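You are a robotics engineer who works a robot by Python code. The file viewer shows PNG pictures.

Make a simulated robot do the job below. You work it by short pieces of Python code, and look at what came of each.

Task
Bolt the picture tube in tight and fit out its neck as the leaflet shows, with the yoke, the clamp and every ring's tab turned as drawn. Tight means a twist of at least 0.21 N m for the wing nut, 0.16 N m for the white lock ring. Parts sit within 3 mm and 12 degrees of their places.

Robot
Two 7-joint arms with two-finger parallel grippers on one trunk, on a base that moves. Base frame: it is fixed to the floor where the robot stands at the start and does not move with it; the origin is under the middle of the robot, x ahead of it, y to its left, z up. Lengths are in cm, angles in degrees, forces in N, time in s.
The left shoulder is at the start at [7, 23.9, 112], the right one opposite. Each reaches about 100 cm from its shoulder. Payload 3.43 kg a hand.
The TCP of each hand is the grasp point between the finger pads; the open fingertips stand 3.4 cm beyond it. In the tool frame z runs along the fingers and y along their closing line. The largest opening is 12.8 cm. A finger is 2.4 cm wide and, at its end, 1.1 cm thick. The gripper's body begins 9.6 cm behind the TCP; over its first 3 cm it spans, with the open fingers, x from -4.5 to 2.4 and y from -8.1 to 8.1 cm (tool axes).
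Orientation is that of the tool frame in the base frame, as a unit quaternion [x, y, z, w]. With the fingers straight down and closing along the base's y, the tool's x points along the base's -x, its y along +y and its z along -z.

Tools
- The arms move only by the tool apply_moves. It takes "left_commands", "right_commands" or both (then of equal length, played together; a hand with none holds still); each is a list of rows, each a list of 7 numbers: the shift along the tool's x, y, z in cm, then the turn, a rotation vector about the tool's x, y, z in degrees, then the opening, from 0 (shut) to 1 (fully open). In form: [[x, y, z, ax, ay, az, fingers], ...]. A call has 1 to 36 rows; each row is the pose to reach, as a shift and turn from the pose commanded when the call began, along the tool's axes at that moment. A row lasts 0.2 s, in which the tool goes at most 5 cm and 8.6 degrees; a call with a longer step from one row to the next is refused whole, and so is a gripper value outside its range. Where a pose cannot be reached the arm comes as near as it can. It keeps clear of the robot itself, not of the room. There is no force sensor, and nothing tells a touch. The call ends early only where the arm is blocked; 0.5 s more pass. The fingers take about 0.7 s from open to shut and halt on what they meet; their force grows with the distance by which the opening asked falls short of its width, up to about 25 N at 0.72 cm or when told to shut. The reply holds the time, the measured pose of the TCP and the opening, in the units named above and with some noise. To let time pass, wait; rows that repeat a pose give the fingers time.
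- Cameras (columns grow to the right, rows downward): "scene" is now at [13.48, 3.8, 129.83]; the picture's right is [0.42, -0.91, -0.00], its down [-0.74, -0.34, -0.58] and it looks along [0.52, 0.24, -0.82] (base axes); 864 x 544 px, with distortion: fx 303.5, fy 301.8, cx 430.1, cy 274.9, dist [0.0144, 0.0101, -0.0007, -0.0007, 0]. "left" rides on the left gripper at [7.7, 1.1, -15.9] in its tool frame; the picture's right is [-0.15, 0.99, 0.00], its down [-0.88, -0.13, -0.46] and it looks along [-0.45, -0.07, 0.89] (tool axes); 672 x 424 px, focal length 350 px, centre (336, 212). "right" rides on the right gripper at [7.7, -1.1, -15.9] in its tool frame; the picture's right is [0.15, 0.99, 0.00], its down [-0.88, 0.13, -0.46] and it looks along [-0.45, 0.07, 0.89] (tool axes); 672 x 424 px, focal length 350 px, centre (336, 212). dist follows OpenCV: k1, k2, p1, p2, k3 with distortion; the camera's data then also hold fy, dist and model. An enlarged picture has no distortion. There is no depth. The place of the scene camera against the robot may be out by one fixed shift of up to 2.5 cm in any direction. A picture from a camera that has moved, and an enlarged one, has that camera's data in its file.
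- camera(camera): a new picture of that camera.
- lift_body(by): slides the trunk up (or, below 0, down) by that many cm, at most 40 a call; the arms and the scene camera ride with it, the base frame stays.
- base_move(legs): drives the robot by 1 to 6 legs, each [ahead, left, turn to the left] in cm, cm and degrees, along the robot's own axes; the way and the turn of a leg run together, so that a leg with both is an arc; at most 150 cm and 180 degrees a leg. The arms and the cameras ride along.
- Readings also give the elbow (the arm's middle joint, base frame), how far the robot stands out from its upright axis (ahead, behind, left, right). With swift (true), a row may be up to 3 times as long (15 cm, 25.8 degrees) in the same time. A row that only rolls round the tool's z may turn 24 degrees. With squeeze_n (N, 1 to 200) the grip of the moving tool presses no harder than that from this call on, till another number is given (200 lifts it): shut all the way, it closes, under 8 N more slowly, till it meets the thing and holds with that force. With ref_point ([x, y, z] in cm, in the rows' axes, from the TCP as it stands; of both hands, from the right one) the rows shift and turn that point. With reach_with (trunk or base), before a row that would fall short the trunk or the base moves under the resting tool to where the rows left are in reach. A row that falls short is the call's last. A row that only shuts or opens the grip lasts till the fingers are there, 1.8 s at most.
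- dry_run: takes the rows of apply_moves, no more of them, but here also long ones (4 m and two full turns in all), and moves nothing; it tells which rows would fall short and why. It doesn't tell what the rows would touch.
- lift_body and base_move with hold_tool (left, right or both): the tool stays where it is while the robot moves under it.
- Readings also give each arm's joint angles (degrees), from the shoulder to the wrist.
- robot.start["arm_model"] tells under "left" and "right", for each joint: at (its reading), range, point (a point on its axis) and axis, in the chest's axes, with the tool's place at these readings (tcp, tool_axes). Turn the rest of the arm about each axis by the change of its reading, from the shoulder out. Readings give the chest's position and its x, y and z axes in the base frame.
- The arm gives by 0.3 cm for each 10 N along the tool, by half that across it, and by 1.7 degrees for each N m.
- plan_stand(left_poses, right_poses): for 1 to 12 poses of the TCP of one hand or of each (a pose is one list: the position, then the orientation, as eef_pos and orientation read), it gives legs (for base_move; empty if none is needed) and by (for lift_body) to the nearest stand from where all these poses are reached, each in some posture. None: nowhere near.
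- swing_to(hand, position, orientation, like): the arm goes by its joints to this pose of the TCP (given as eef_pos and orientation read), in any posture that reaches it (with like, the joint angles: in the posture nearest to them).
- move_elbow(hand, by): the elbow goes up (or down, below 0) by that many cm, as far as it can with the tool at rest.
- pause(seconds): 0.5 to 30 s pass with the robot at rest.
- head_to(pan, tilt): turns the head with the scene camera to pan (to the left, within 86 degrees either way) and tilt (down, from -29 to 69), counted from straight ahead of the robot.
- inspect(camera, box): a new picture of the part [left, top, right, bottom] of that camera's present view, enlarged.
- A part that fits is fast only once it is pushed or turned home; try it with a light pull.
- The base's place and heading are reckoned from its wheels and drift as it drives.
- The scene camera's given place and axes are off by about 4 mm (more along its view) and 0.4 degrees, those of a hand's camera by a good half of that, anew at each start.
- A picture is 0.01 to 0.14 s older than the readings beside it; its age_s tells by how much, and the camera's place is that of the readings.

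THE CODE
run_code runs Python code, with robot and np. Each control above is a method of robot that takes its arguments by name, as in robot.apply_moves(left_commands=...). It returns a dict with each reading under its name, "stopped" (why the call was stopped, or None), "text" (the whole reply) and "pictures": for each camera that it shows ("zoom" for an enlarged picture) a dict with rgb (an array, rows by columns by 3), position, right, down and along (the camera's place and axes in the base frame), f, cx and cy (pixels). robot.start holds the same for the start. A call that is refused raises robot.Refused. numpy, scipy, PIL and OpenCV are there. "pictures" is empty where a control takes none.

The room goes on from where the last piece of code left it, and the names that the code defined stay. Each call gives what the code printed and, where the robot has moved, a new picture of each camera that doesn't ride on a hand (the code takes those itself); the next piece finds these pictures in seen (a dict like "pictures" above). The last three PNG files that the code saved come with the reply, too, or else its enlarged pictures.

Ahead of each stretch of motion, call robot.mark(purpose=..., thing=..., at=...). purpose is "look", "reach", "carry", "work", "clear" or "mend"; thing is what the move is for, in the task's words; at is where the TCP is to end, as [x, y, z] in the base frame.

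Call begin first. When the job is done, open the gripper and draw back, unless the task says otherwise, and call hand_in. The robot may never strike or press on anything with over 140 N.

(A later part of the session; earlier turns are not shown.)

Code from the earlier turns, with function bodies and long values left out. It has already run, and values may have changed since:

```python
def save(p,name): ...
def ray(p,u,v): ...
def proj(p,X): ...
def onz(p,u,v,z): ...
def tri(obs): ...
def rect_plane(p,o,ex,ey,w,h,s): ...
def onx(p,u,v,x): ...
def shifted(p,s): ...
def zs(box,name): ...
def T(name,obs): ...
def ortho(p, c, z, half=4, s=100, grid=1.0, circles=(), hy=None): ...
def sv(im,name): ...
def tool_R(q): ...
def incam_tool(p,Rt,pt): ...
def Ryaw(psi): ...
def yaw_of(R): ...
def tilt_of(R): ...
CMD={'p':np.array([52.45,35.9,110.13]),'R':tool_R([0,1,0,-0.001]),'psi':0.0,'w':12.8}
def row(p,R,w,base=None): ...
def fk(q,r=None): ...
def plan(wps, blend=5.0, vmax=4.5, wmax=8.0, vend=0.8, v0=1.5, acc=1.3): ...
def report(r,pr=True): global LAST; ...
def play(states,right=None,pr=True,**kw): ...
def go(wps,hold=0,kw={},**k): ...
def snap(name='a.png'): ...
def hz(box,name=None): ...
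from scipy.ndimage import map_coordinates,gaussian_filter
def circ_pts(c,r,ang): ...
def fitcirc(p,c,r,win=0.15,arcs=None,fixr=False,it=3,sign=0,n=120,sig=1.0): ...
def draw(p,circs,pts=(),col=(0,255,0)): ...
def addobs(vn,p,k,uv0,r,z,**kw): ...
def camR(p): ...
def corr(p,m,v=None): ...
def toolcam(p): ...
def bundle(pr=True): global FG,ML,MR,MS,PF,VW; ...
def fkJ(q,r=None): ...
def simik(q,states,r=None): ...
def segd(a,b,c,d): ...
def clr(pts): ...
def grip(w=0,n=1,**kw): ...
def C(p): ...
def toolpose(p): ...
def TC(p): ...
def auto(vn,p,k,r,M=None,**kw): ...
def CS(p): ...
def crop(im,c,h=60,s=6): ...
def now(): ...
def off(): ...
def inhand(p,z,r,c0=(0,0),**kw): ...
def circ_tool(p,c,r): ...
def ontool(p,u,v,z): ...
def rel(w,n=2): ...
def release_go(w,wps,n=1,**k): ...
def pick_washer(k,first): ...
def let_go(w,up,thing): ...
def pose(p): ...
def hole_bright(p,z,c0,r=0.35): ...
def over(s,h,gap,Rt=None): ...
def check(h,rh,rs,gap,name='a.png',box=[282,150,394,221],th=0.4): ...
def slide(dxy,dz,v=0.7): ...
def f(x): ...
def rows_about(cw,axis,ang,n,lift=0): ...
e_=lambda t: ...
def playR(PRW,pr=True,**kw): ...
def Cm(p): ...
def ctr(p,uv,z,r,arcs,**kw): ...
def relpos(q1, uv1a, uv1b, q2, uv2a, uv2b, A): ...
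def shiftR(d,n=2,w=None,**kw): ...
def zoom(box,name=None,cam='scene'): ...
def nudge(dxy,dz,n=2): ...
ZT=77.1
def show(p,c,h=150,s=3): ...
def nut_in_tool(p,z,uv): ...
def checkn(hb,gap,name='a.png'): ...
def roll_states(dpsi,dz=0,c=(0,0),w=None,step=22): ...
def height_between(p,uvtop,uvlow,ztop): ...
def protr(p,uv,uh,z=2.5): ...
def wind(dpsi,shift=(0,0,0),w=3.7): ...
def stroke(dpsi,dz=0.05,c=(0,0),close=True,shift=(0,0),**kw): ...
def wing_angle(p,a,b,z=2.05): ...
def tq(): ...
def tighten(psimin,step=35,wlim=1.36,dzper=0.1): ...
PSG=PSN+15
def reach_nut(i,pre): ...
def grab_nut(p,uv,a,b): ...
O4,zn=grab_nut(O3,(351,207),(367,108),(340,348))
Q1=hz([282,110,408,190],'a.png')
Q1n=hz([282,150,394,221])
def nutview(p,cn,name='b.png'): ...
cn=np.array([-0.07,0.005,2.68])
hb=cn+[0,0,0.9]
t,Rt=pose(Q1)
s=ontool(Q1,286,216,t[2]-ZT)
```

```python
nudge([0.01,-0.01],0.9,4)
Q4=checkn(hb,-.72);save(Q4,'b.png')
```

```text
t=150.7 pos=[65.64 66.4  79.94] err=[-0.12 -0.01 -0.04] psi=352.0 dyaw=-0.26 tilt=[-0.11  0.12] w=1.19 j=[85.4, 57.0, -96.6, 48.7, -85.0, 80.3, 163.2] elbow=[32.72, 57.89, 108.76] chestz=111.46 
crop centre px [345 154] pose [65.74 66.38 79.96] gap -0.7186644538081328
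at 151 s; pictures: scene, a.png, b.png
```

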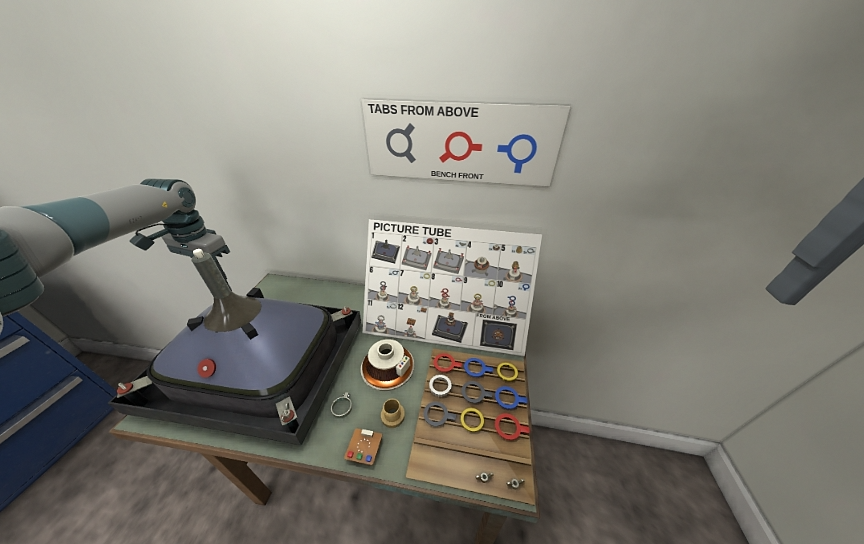

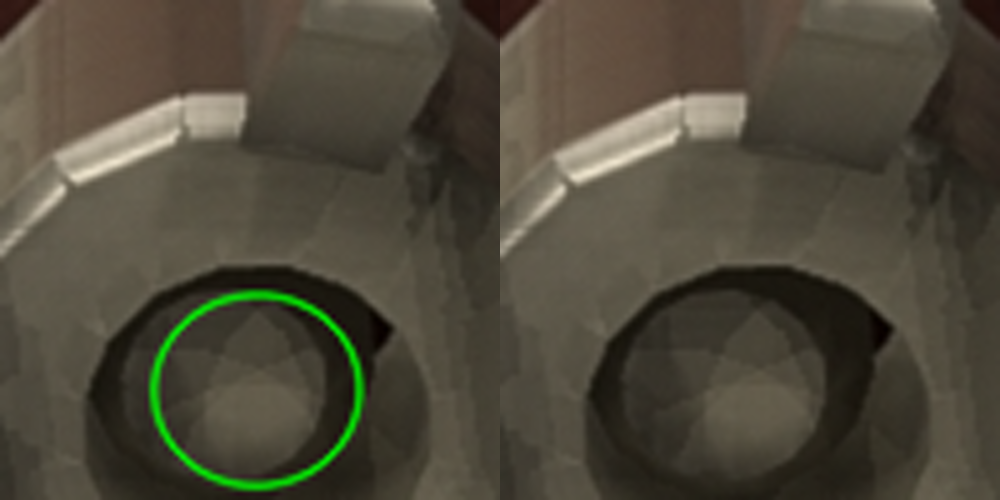

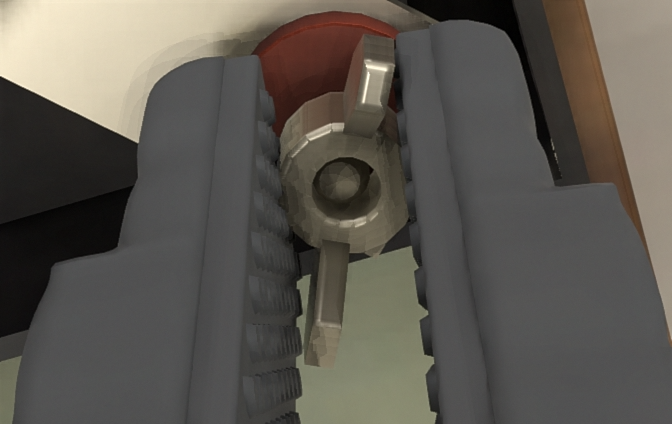

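```python
robot.mark(purpose='work',thing='wing nut on the rear left stud',at=list(CMD['p']+[0,0,-.9]))
p0=CMD['p'].copy();d=CMD['R']@[0,-0.04,0]
pre=[np.r_[p0+d+[0,0,-.25],352,0],np.r_[p0+d+[0,0,-.5],352,0]]
sv_=dict(CMD);CMD['p']=pre[-1][:3];st=roll_states(-331,0.1,c=(-.06,0),w=0,step=23);CMD.update(sv_)
play(pre+st,squeeze_n=16)
R2=hz([282,150,394,221],'a.png');print(pose(R2)[0])
```

```text
t=154.7 pos=[65.73 66.26 79.22] err=[-0.03 -0.08 -0.16] psi=21.0 dyaw=0.20 tilt=[-0.13  0.09] w=1.22 j=[83.2, 57.0, -92.6, 48.7, -87.4, 81.2, -167.1] elbow=[32.68, 57.93, 108.26] chestz=111.39 
[65.77 66.22 79.27]
at 155 s; pictures: scene, a.png
```

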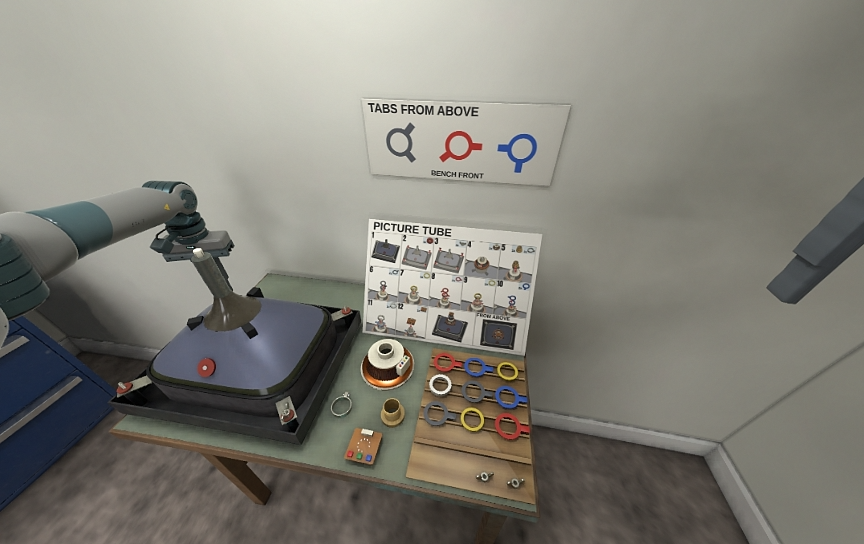

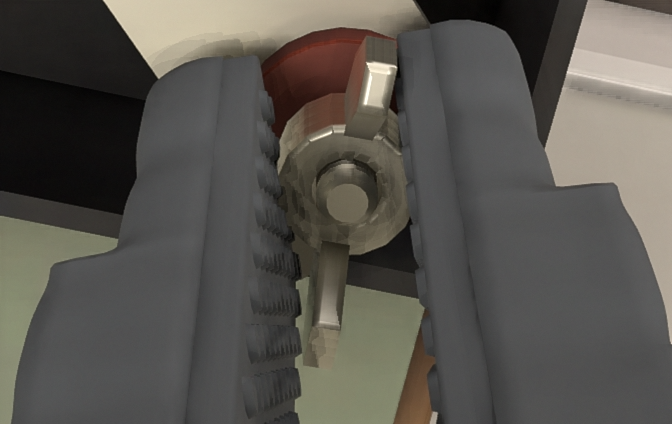

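```python
protr(R2,(347,203),(347,190),z=2.35)
play(wind(333,(-0.07,0,-0.2)))
R3=hz([282,150,394,221],'a.png')
stroke(-333,0.08)
R4=hz([282,150,394,221],'b.png');print(pose(R4)[0])
```

```text
[-0.08  0.01  2.35] [-0.05  0.01  2.6 ] (np.float64(0.326), np.float64(0.002))
t=158.9 pos=[65.79 66.26 79.54] err=[-0.03 -0.11 -0.04] psi=354.0 dyaw=0.27 tilt=[ 0.11 -0.12] w=3.69 j=[85.4, 56.8, -97.8, 48.5, -84.1, 79.2, 165.7] elbow=[32.83, 58.2, 109.2] chestz=111.62 
t=163.9 pos=[65.66 66.4  79.28] err=[-0.16  0.03 -0.22] psi=21.0 dyaw=0.09 tilt=[-0.15  0.2 ] w=1.21 j=[83.5, 56.8, -93.1, 48.3, -87.2, 81.1, -167.3] elbow=[33.11, 57.74, 108.38] chestz=111.44 
[65.73 66.37 79.41]
at 164 s; pictures: scene, a.png, b.png
```

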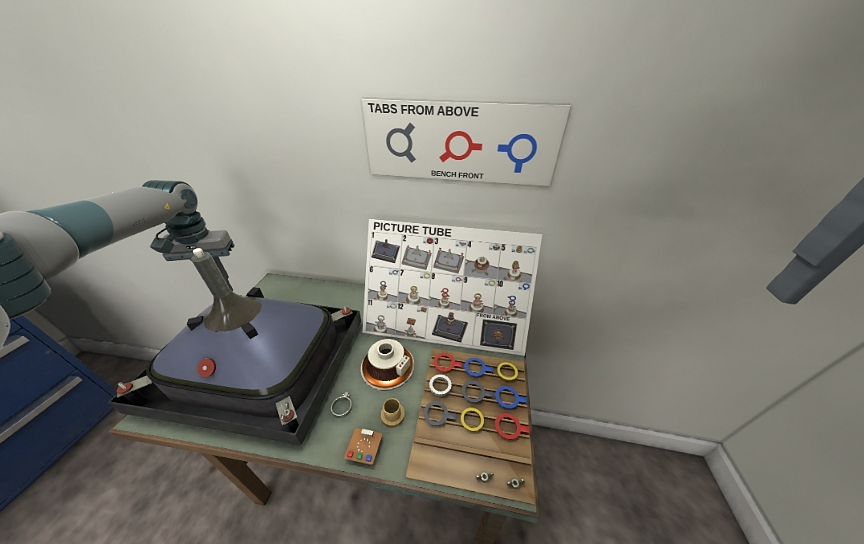

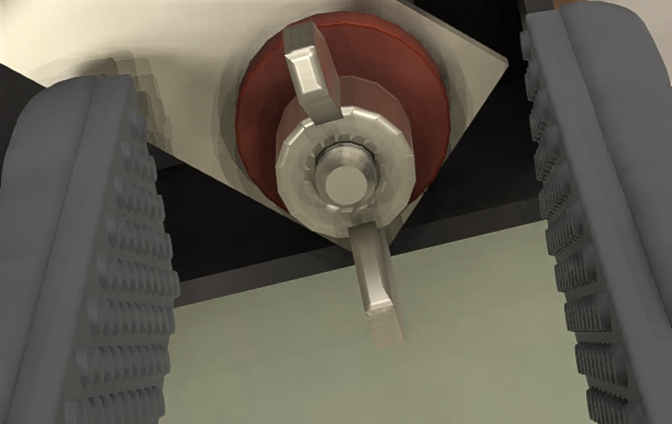

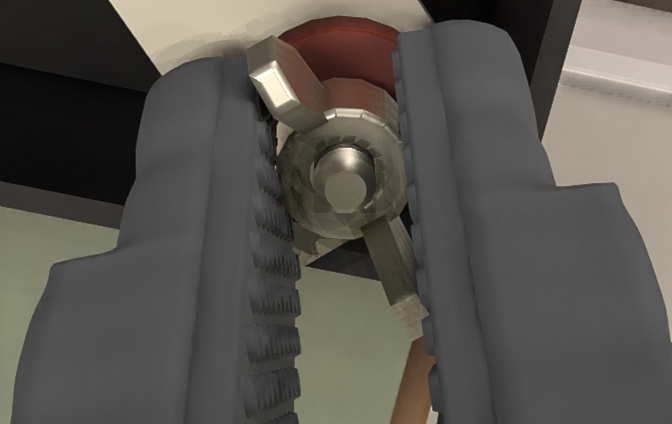

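```python
protr(R4,(345,192),(345,174))
play(wind(219,(0,0,-0.03)))
stroke(-220,0.05)
R5=hz([282,150,394,221],'a.png');print(pose(R5)[0])
def auto_wing(p,z=2.0):
    # score wing directions by edge strength along the two flanks of the far wing
    q=TC(p);g=gaussian_filter(p['rgb'].astype(float).mean(2),1.2);best=[]
    return None
```

```text
[-0.01 -0.    2.5 ] [0.06 0.01 2.75] (np.float64(0.429), np.float64(0.004))
t=167.0 pos=[65.75 66.27 79.46] err=[-0.07 -0.1  -0.07] psi=240.0 dyaw=0.10 tilt=[-0.04 -0.16] w=3.71 j=[85.0, 56.8, -96.7, 48.4, -84.6, 79.9, 51.3] elbow=[33.12, 58.09, 109.02] chestz=111.43 
t=171.1 pos=[65.66 66.28 79.45] err=[-0.16 -0.09 -0.03] psi=20.0 dyaw=-0.08 tilt=[0.23 0.04] w=1.2 j=[82.9, 57.3, -91.8, 49.2, -87.8, 81.1, -168.3] elbow=[32.81, 58.29, 108.21] chestz=111.32 
[65.67 66.27 79.51]
at 171 s; pictures: scene, a.png
```

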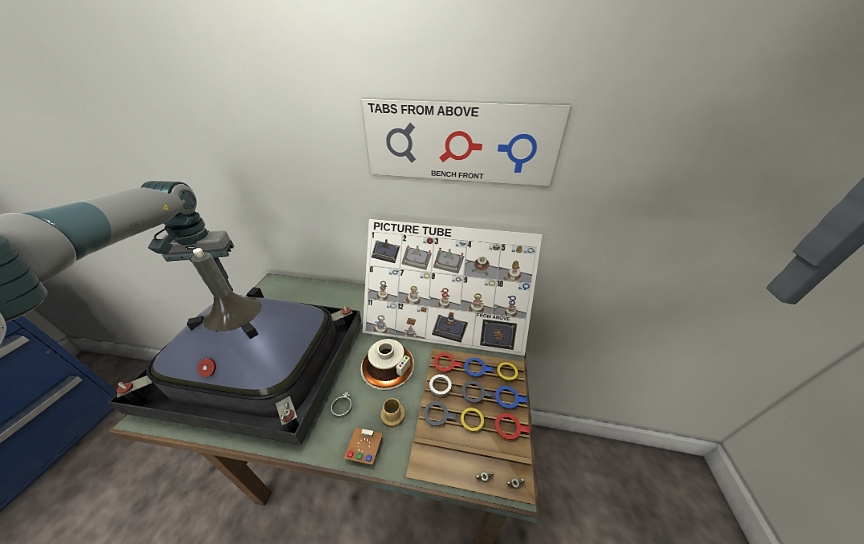

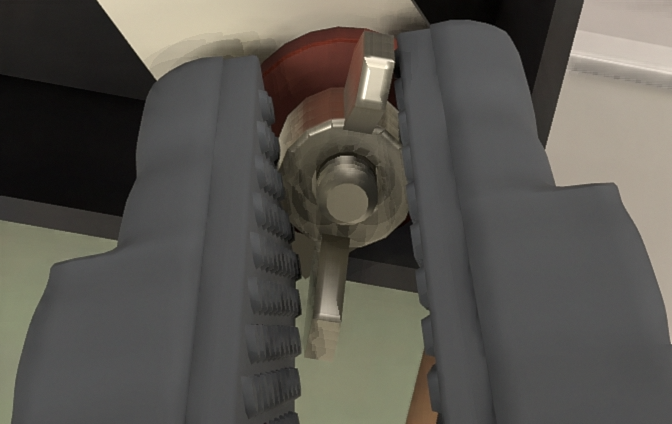

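```python
protr(R5,(347,203),(347,184))
play(wind(334,(0,0,-0.03)))
stroke(-334,0.08)
R6=hz([282,150,394,221],'a.png');print(pose(R6)[0])
```

```text
[-0.14 -0.    2.5 ] [-0.05  0.01  2.75] (np.float64(0.478), np.float64(0.006))
t=175.3 pos=[65.66 66.42 79.45] err=[-0.16  0.05 -0.06] psi=354.0 dyaw=0.27 tilt=[-0.01 -0.11] w=3.72 j=[84.7, 56.8, -96.8, 48.4, -84.6, 79.3, 165.4] elbow=[33.08, 57.99, 109.24] chestz=111.78 
t=180.3 pos=[65.73 66.29 79.33] err=[-0.09 -0.08 -0.1 ] psi=20.0 dyaw=0.04 tilt=[-0.02  0.11] w=1.23 j=[82.5, 56.8, -91.6, 48.2, -87.9, 81.2, -168.5] elbow=[33.18, 58.1, 108.07] chestz=111.68 
[65.79 66.27 79.38]
at 180 s; pictures: scene, a.png
```

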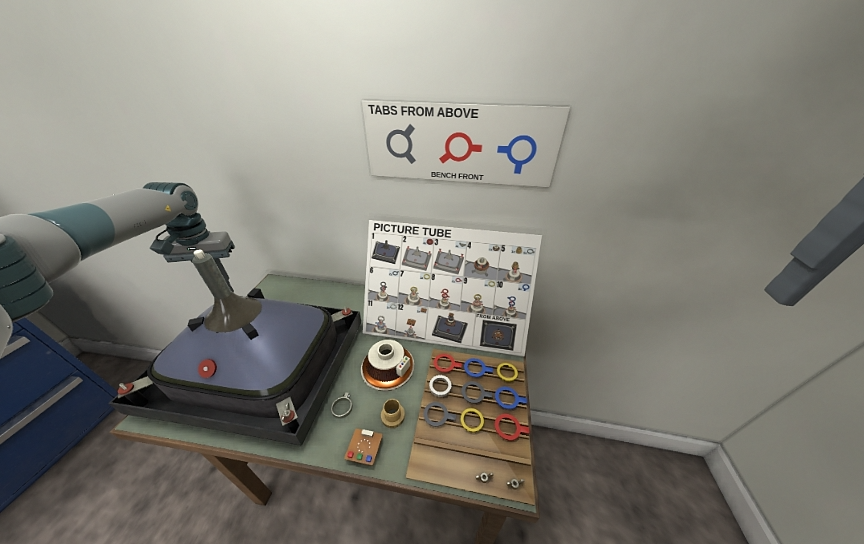

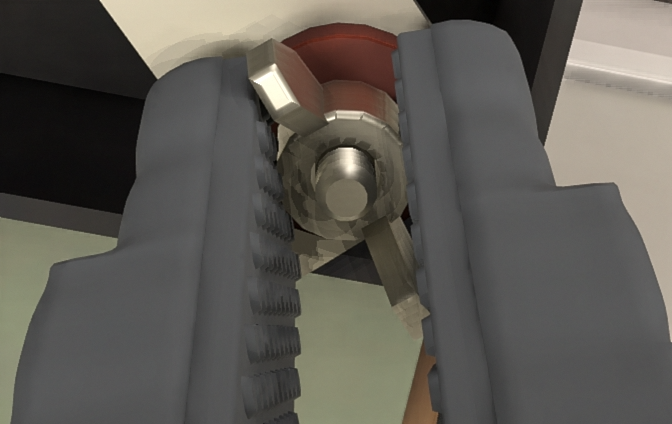

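```python
protr(R6,(346,200),(346,177))
def tighten(psimin,step=35,dzper=0.1):
    while CMD['psi']-psimin>5:
        d=min(step,CMD['psi']-psimin)
        r=stroke(-d,dzper*d/360,close=False,pr=False);p=hz([282,150,394,221]);y=(yaw_of(toolpose(p)[1])-CMD['psi']+180)%360-180
        y2=(yaw_of(tool_R(r['left_orientation']))-CMD['psi']+180)%360-180;w=r['left_width']
        print(f"psi={CMD['psi']:.0f} w={w} dyaw={y2:.2f} pic={y:.2f} z={r['left_eef_pos'][2]} elbow={r['left_elbow'][2]} j7={r['left_joint angles'][6]}")
        if w>1.32 and (y+y2)/2>0.5: return True,p
        if w>1.245 or (y+y2)/2>0.4: step=min(step,14)
    return False,p
play(wind(219,(0,0,-0.03)))
stroke(-150,0.04)
ok,R9=tighten(19,step=35);save(R9,'a.png');print(ok)
```

```text
[-0.09 -0.    2.5 ] [0.04 0.02 2.75] (np.float64(0.566), np.float64(0.005))
t=183.9 pos=[65.73 66.28 79.37] err=[-0.09 -0.09 -0.09] psi=239.0 dyaw=0.08 tilt=[ 0.06 -0.1 ] w=3.72 j=[83.5, 56.8, -94.2, 48.3, -86.2, 80.2, 50.3] elbow=[33.16, 58.12, 108.58] chestz=111.83 
t=187.0 pos=[65.71 66.27 79.32] err=[-0.11 -0.1  -0.1 ] psi=89.0 dyaw=0.03 tilt=[-0.   -0.16] w=1.2 j=[82.8, 56.9, -92.4, 48.2, -87.2, 80.9, -99.6] elbow=[33.12, 57.97, 108.22] chestz=111.72 
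psi=54 w=1.2 dyaw=0.00 pic=-0.16 z=79.31 elbow=108.23 j7=-134.8
psi=19 w=1.2 dyaw=0.00 pic=-0.22 z=79.3 elbow=107.77 j7=-169.6
False
at 189 s; pictures: scene, a.png
```

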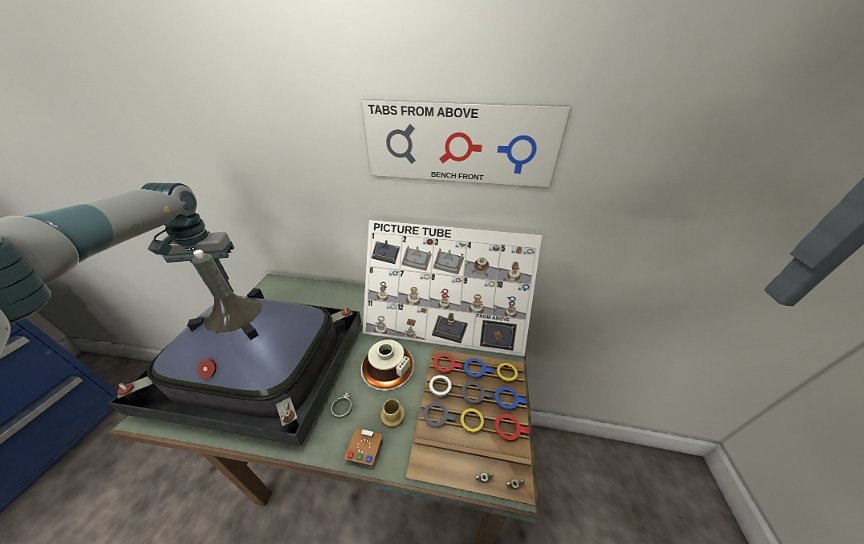

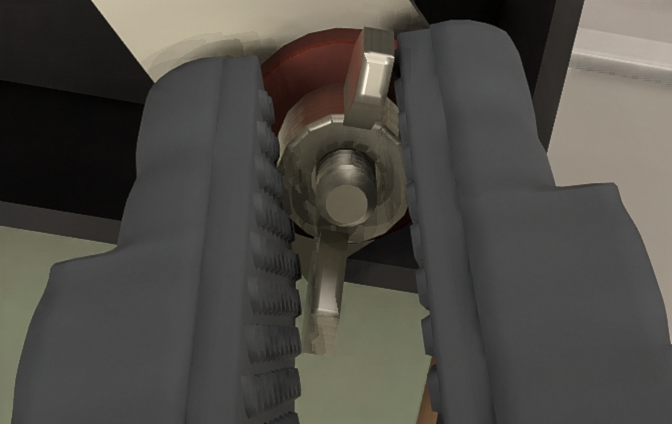

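```python
protr(R9,(346,205),(346,179))
play(wind(150))
stroke(-35,0.01)
ok,R9=tighten(19,step=29);save(R9,'a.png');print(ok)
```

```text
[-0.15 -0.01  2.5 ] [0.01 0.01 2.75] (np.float64(0.643), np.float64(0.005))
t=192.0 pos=[65.71 66.27 79.13] err=[-0.11 -0.1  -0.27] psi=169.0 dyaw=0.09 tilt=[0.24 0.09] w=3.73 j=[84.6, 57.1, -95.7, 49.0, -85.5, 80.0, -19.4] elbow=[32.93, 58.09, 108.35] chestz=111.12 
t=194.5 pos=[65.71 66.29 79.12] err=[-0.11 -0.08 -0.27] psi=134.0 dyaw=0.10 tilt=[-0.06  0.15] w=1.21 j=[84.0, 56.9, -94.4, 48.7, -86.3, 80.6, -54.4] elbow=[32.82, 58.03, 108.52] chestz=111.12 
psi=105 w=1.25 dyaw=0.60 pic=0.40 z=79.12 elbow=108.09 j7=-82.9
psi=91 w=1.34 dyaw=1.11 pic=0.86 z=79.12 elbow=108.23 j7=-96.4
True
at 196 s; pictures: scene, a.png
```

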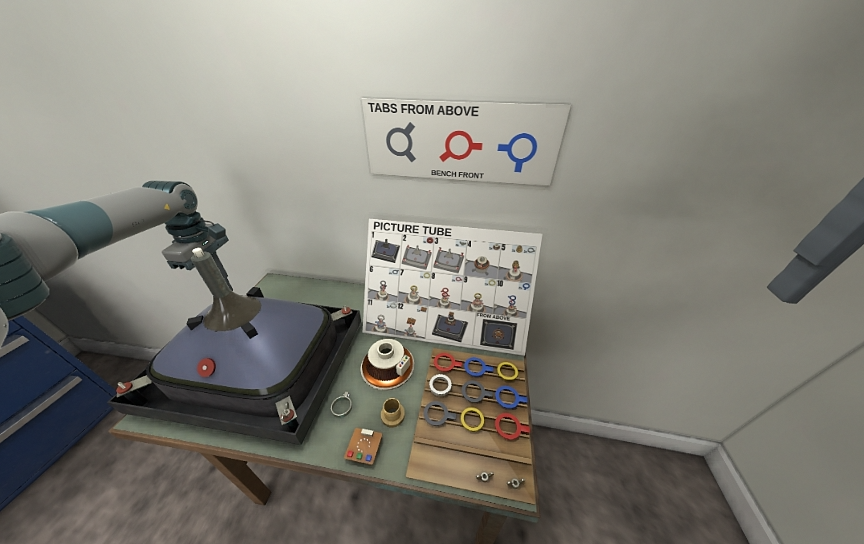

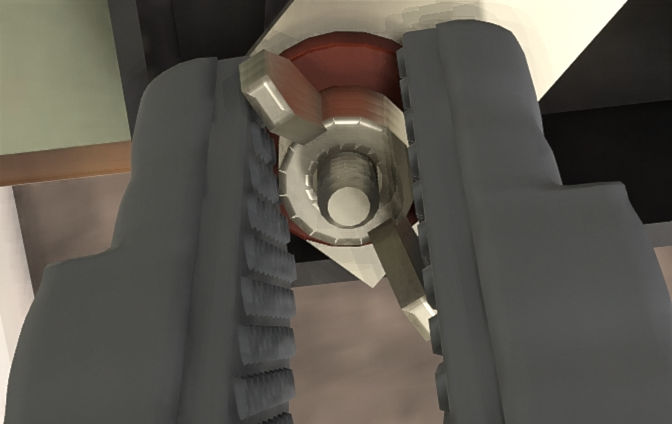

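```python
robot.mark(purpose='clear',thing='wing nut on the rear left stud',at=list(CMD['p']+[0,0,4]))
grip(3.4);R11=hz([282,150,394,221],'a.png')
O3=reach_nut(2,[(CMD['p']+[0,0,7],91,3.4),([56,67,88],91,2.7),([39,66,89],91,2.7),([38.5,42,89],91,2.7),([41,18,85],110,2.7)])
```

```text
t=197.7 pos=[65.58 66.37 79.26] err=[-0.24  0.   -0.11] psi=91.0 dyaw=-0.03 tilt=[-0.16 -0.  ] w=3.42 j=[83.4, 57.0, -92.9, 48.6, -87.1, 81.1, -97.6] elbow=[32.78, 58.02, 108.23] chestz=111.12 
t=204.0 pos=[36.73 -4.14 74.4 ] err=[-0.18 -0.14 -0.2 ] psi=124.4 dyaw=0.16 tilt=[ 0.26 -0.01] w=2.72 j=[76.7, 9.0, -100.3, 123.9, -108.3, 87.4, 61.0] elbow=[48.49, 27.48, 100.81] chestz=111.27 
[36.75 -4.16 74.46]
at 204 s; pictures: scene, a.png, b.png
```

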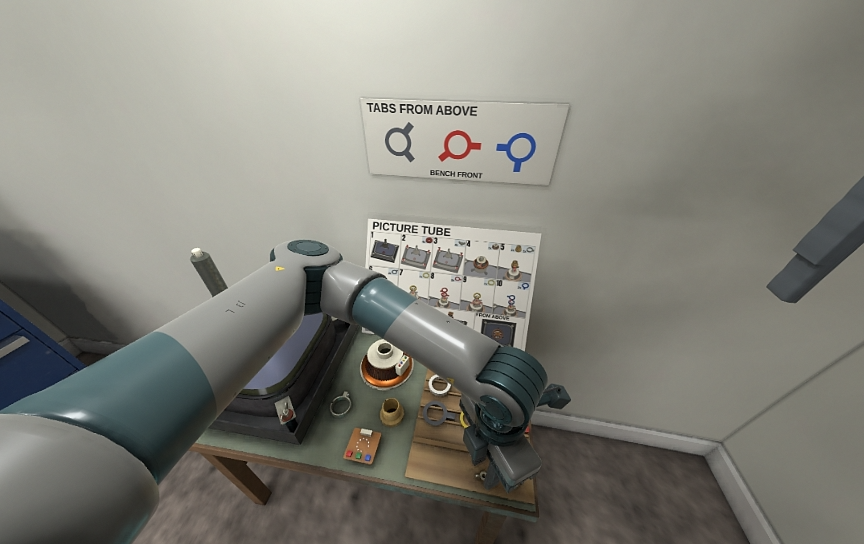

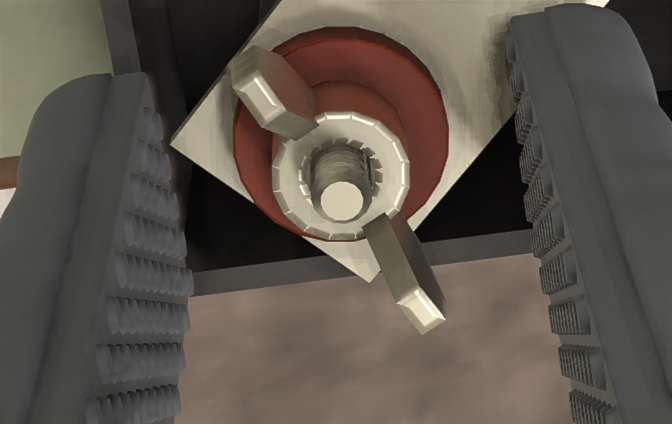

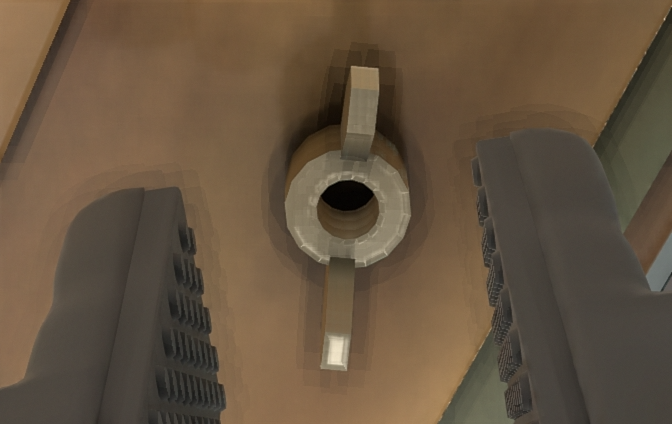

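```python
r=robot.move_elbow(hand='left',by=12);report(r)
O3=hz([282,130,394,201],'b.png');print(pose(O3)[0])
```

```text
t=205.3 pos=[36.72 -4.13 74.35] err=[-0.19 -0.13 -0.25] psi=124.4 dyaw=0.32 tilt=[ 0.26 -0.  ] w=2.72 j=[92.5, 3.7, -116.1, 123.7, -103.5, 67.4, 66.8] elbow=[50.18, 23.64, 111.88] chestz=111.41 
[36.77 -4.16 74.38]
at 205 s; pictures: scene, b.png
```

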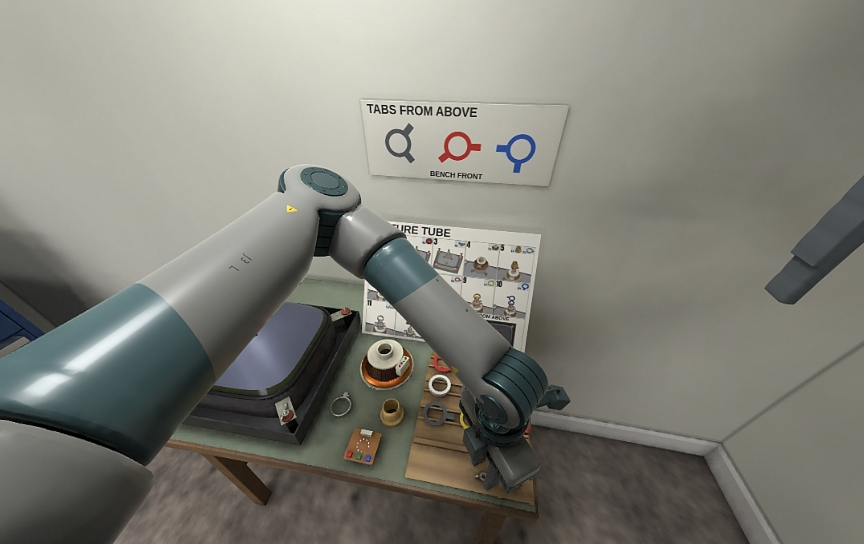

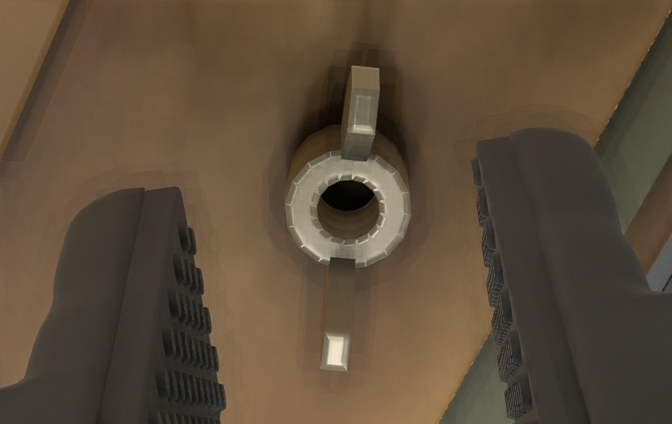

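```python
O4,zn=grab_nut(O3,(348,209),(364,110),(337,350))
robot.mark(purpose='carry',thing='wing nut onto the front left stud',at=[38.3,66.28,80])
go([(CMD['p']+[0,0,6],PSG+10,0),([41.5,20,87],200,0),([38,42,92],258,0),([38,60,89],315,0),([38.4,66.35,86],338,0)],blend=9,wmax=8.4)
Q1=hz([282,110,408,190],'a.png');print(pose(Q1)[0]);Q1n=hz([282,150,394,221])
cn=np.array([-0.06,0.005,zn]);nutview(Q1n,cn)
```

```text
[0.06 0.08 5.1 ] [0.08 0.09 4.3 ] -14.582862293025482
t=206.8 pos=[36.72 -4.22 72.11] err=[-0.15 -0.14 -0.14] psi=124.4 dyaw=0.16 tilt=[0.15 0.05] w=1.2 j=[90.0, 3.3, -117.7, 122.1, -106.0, 67.0, 66.7] elbow=[49.87, 23.5, 110.06] chestz=111.41 
2.8523100254144396
t=213.6 pos=[38.37 66.26 85.66] err=[-0.03 -0.09 -0.34] psi=338.0 dyaw=0.21 tilt=[-0.02 -0.11] w=1.2 j=[116.3, 99.0, -115.2, 104.6, -93.6, 91.6, 164.6] elbow=[4.13, 66.77, 108.72] chestz=111.59 
[38.34 66.25 85.73]
at 214 s; pictures: scene, c.png, a.png, b.png
```

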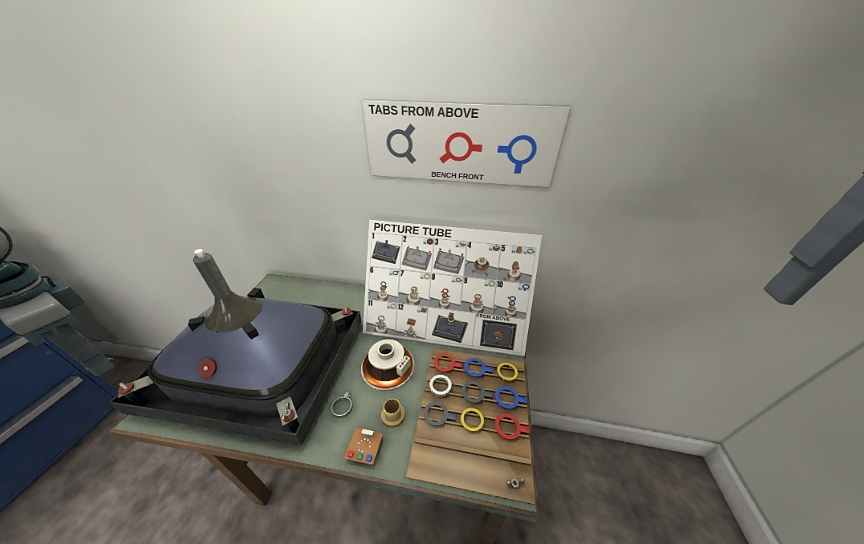

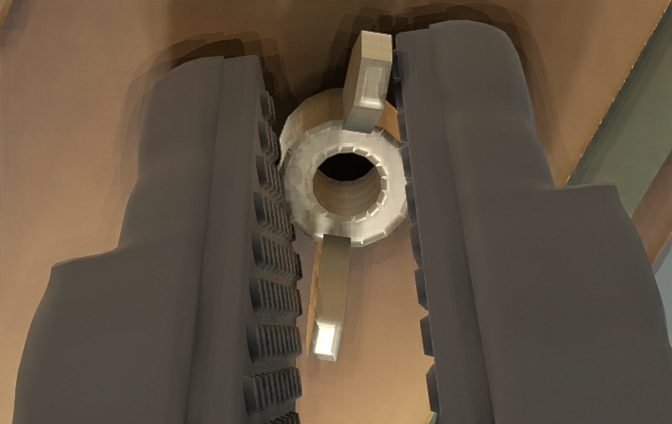

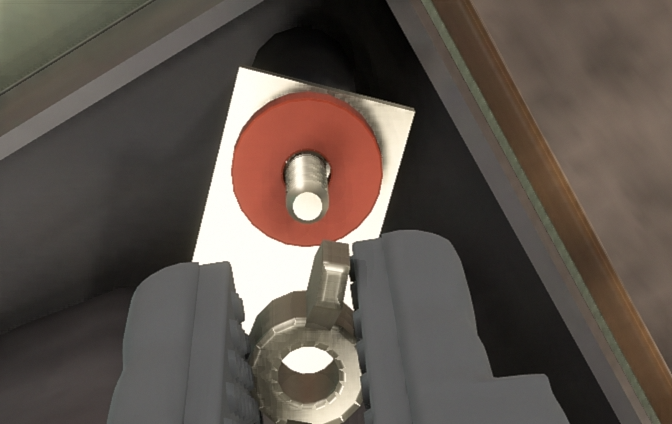

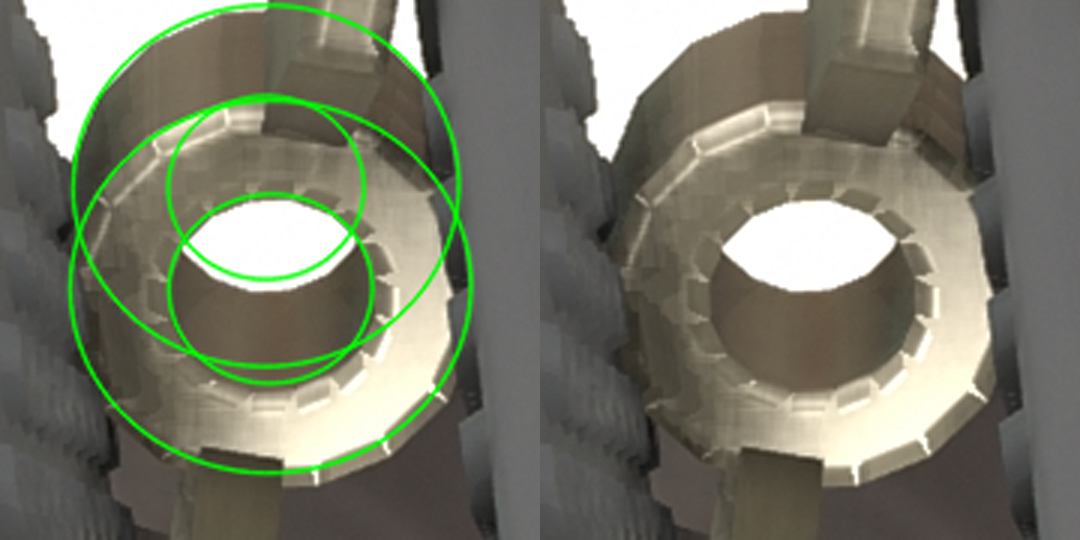

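```python
cn=np.array([-0.085,0.0,2.85]);hb=cn+[0,0,0.9]
t,Rt=pose(Q1);s=ontool(Q1,307.5,205.5,t[2]-ZT);print(s,t+Rt@s)
go([(over(s,hb,0.12),CMD['psi'],0)],vmax=1.8,vend=0.3)
Q2=checkn(hb,.15)
```

```text
[0.04 0.11 8.63] [38.36 66.35 77.1 ]
t=214.8 pos=[38.03 66.31 80.99] err=[-0.3  -0.19 -0.25] psi=338.0 dyaw=0.21 tilt=[-0.04 -0.23] w=1.2 j=[113.6, 98.7, -120.0, 103.6, -94.9, 84.2, 164.3] elbow=[3.95, 66.91, 108.28] chestz=111.18 
crop centre px [344 150] pose [38.11 66.36 80.96] gap 0.10892746617432181
at 215 s; pictures: scene, a.png
```

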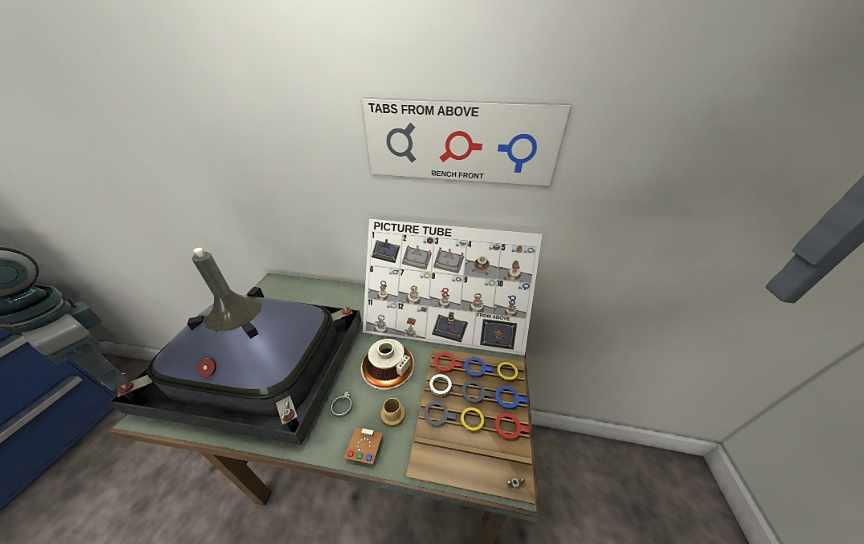

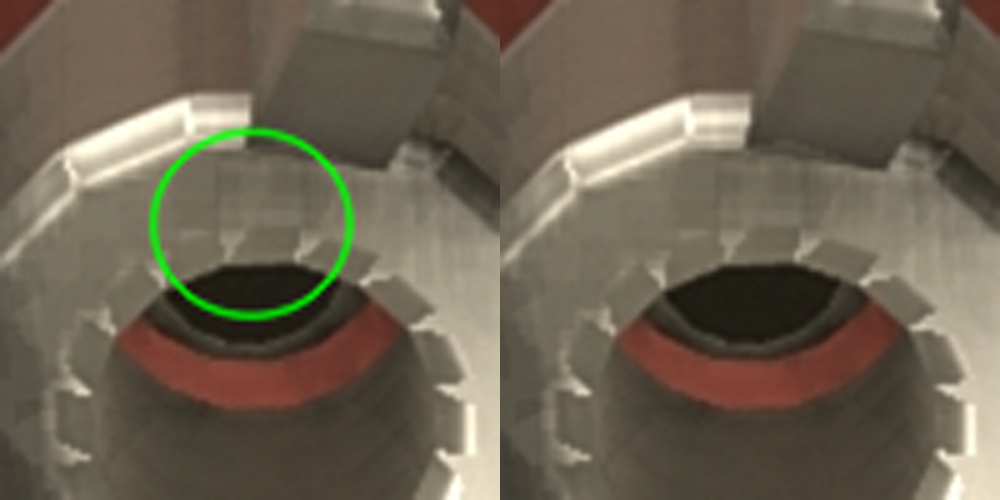

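```python
nudge([-0.04,0.0],0.8,4)
Q4=checkn(hb,-.7);save(Q4,'b.png')
```

```text
t=215.9 pos=[38.16 66.44 80.17] err=[-0.21 -0.05 -0.27] psi=338.0 dyaw=0.21 tilt=[ 0.09 -0.13] w=1.2 j=[112.9, 98.4, -120.7, 103.5, -95.0, 82.8, 164.4] elbow=[4.29, 66.62, 108.36] chestz=111.17 
crop centre px [344 150] pose [38.14 66.38 80.27] gap -0.5835485076335374
at 216 s; pictures: scene, a.png, b.png
```

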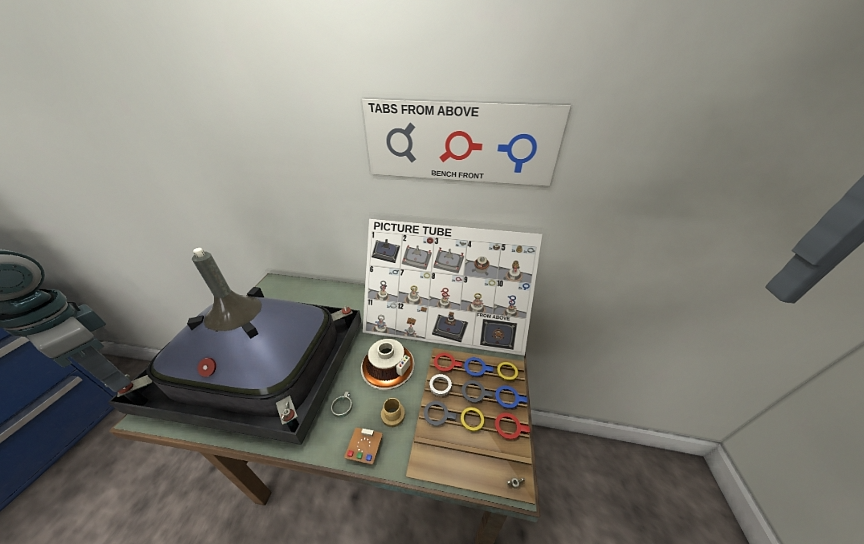

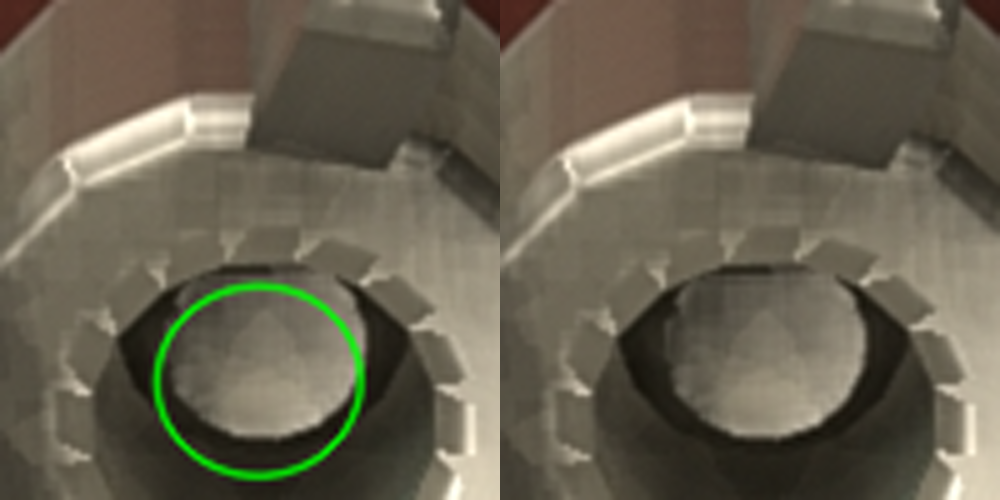

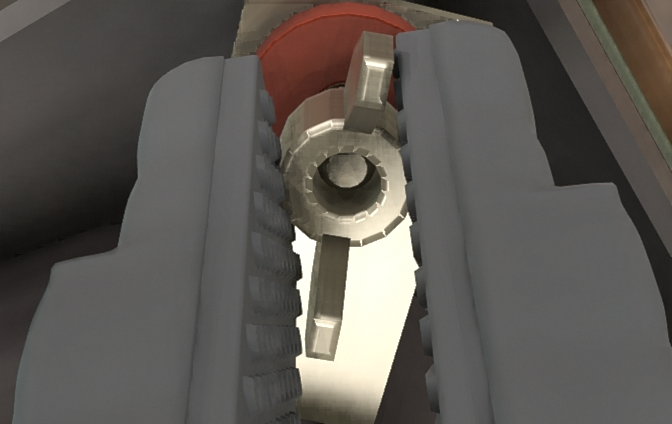

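```python
def first_stroke(dz,dxy,dpsi):
    p0=CMD['p'].copy();d=CMD['R']@[dxy[0],dxy[1],0];ps=CMD['psi']
    pre=[np.r_[p0+d+[0,0,-dz/2],ps,0],np.r_[p0+d+[0,0,-dz],ps,0]]
    sv_=dict(CMD);CMD['p']=pre[-1][:3];st=roll_states(dpsi,0.1,c=(-.07,0),w=0,step=23);CMD.update(sv_)
    return play(pre+st,squeeze_n=16)
robot.mark(purpose='work',thing='wing nut on the front left stud',at=list(CMD['p']+[0,0,-1.0]))
first_stroke(0.62,(0.02,0.01),-332)
R2=hz([282,150,394,221],'a.png');print(pose(R2)[0])
```

```text
t=220.1 pos=[38.2  66.31 79.62] err=[-0.15 -0.16 -0.1 ] psi=6.0 dyaw=0.19 tilt=[0. 0.] w=1.19 j=[111.5, 98.0, -121.1, 103.4, -95.3, 81.2, -167.2] elbow=[4.49, 66.69, 108.56] chestz=111.48 
[38.23 66.28 79.67]
at 220 s; pictures: scene, a.png
```

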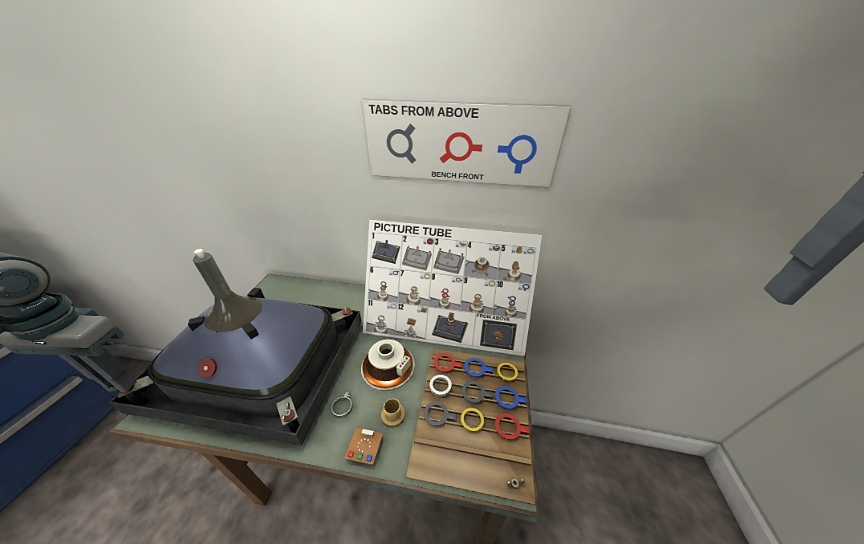

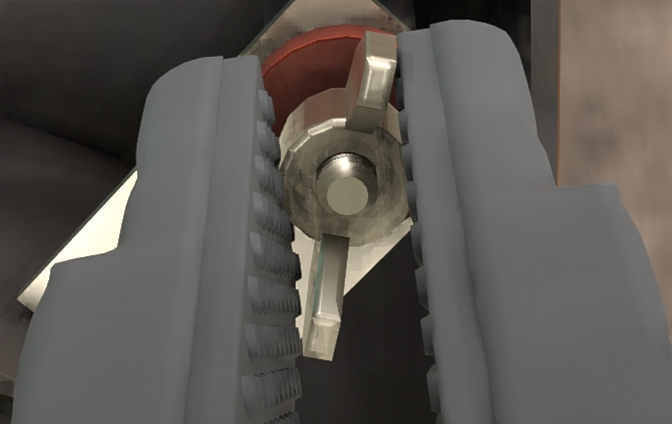

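```python
protr(R2,(347,196),(347,183))
play(wind(337,(-0.07,0,0.0)))
R3=hz([282,150,394,221],'a.png')
stroke(-339,0.09)
R4=hz([282,150,394,221],'b.png');print(pose(R4)[0])
```

```text
[-0.06  0.01  2.5 ] [-0.04  0.01  2.75] (np.float64(0.311), np.float64(-0.001))
t=224.3 pos=[38.2  66.31 79.53] err=[-0.22 -0.17 -0.19] psi=343.0 dyaw=0.09 tilt=[-0.11  0.02] w=3.68 j=[116.3, 98.4, -125.3, 103.2, -95.8, 81.8, 169.4] elbow=[4.51, 66.79, 108.49] chestz=111.48 
t=229.2 pos=[38.36 66.31 79.48] err=[-0.06 -0.17 -0.15] psi=4.0 dyaw=0.01 tilt=[-0.11 -0.23] w=1.22 j=[107.1, 97.6, -117.3, 103.1, -94.4, 80.4, -169.5] elbow=[4.8, 66.79, 109.15] chestz=111.29 
[38.37 66.34 79.53]
at 229 s; pictures: scene, a.png, b.png
```

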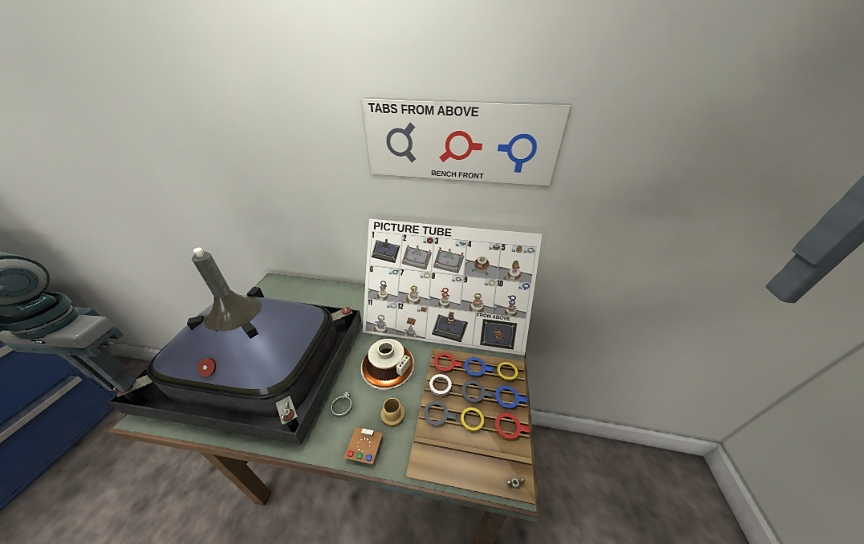

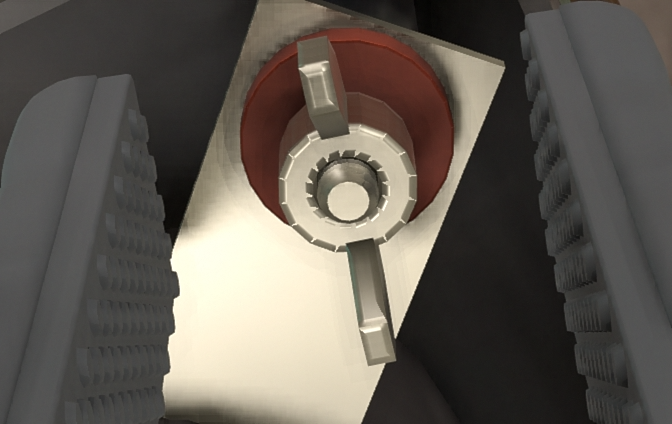

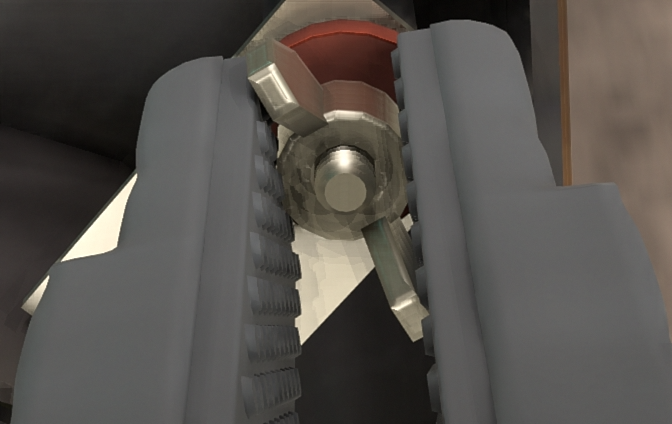

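```python
protr(R4,(345,192),(345,176))
play(wind(220,(0,0,0)))
stroke(-220,0.05)
R5=hz([282,150,394,221],'a.png');print(pose(R5)[0])
```

```text
[-0.03 -0.    2.5 ] [0.04 0.01 2.75] (np.float64(0.41), np.float64(0.001))
t=232.4 pos=[38.32 66.47 79.47] err=[-0.1  -0.01 -0.16] psi=224.0 dyaw=-0.06 tilt=[-0.15  0.06] w=3.71 j=[111.4, 97.8, -121.3, 103.0, -95.3, 80.9, 50.4] elbow=[5.15, 66.7, 109.03] chestz=111.53 
t=236.6 pos=[38.17 66.36 79.42] err=[-0.25 -0.12 -0.16] psi=4.0 dyaw=0.24 tilt=[-0.11 -0.12] w=1.22 j=[108.9, 97.8, -119.0, 103.2, -94.8, 80.5, -169.5] elbow=[4.61, 66.87, 108.92] chestz=111.49 
[38.25 66.33 79.48]
at 237 s; pictures: scene, a.png
```

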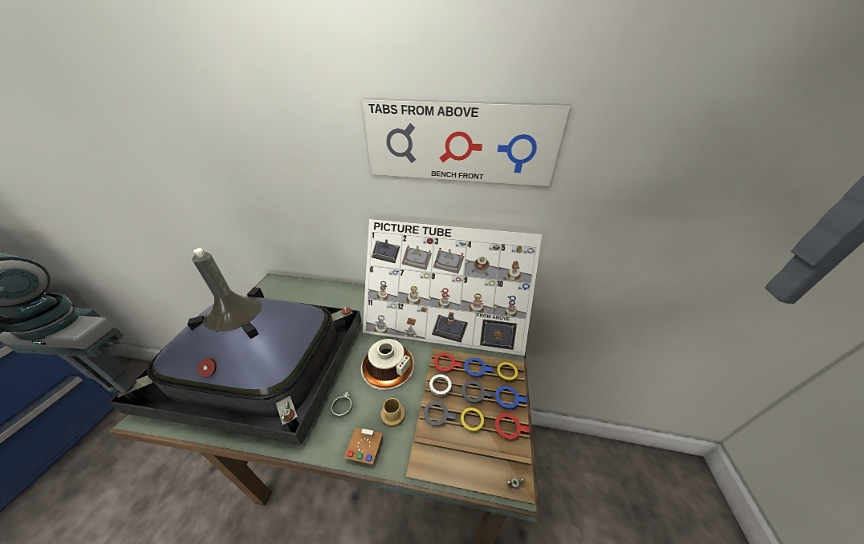

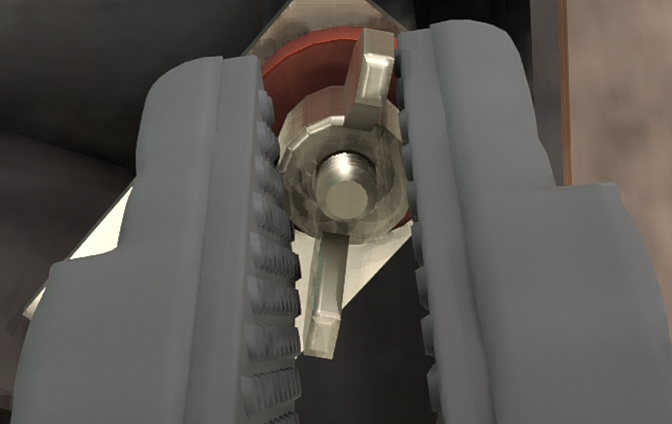

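```python
protr(R5,(346,200),(346,181))
play(wind(339,(0,0,-0.03)))
stroke(-339,0.09)
R6=hz([282,150,394,221],'a.png');print(pose(R6)[0])
```

```text
[-0.11 -0.    2.5 ] [-0.02  0.01  2.75] (np.float64(0.457), np.float64(0.001))
t=240.9 pos=[38.37 66.31 79.41] err=[-0.05 -0.17 -0.2 ] psi=343.0 dyaw=0.09 tilt=[ 0.34 -0.05] w=3.73 j=[116.1, 98.4, -125.3, 103.1, -95.8, 81.3, 169.5] elbow=[4.86, 66.79, 108.27] chestz=111.58 
t=245.6 pos=[38.31 66.29 79.25] err=[-0.11 -0.19 -0.27] psi=4.0 dyaw=0.01 tilt=[ 0.24 -0.22] w=1.21 j=[109.9, 97.9, -120.1, 103.2, -95.0, 80.2, -169.6] elbow=[4.9, 66.81, 108.85] chestz=111.45 
[38.29 66.31 79.34]
at 246 s; pictures: scene, a.png
```

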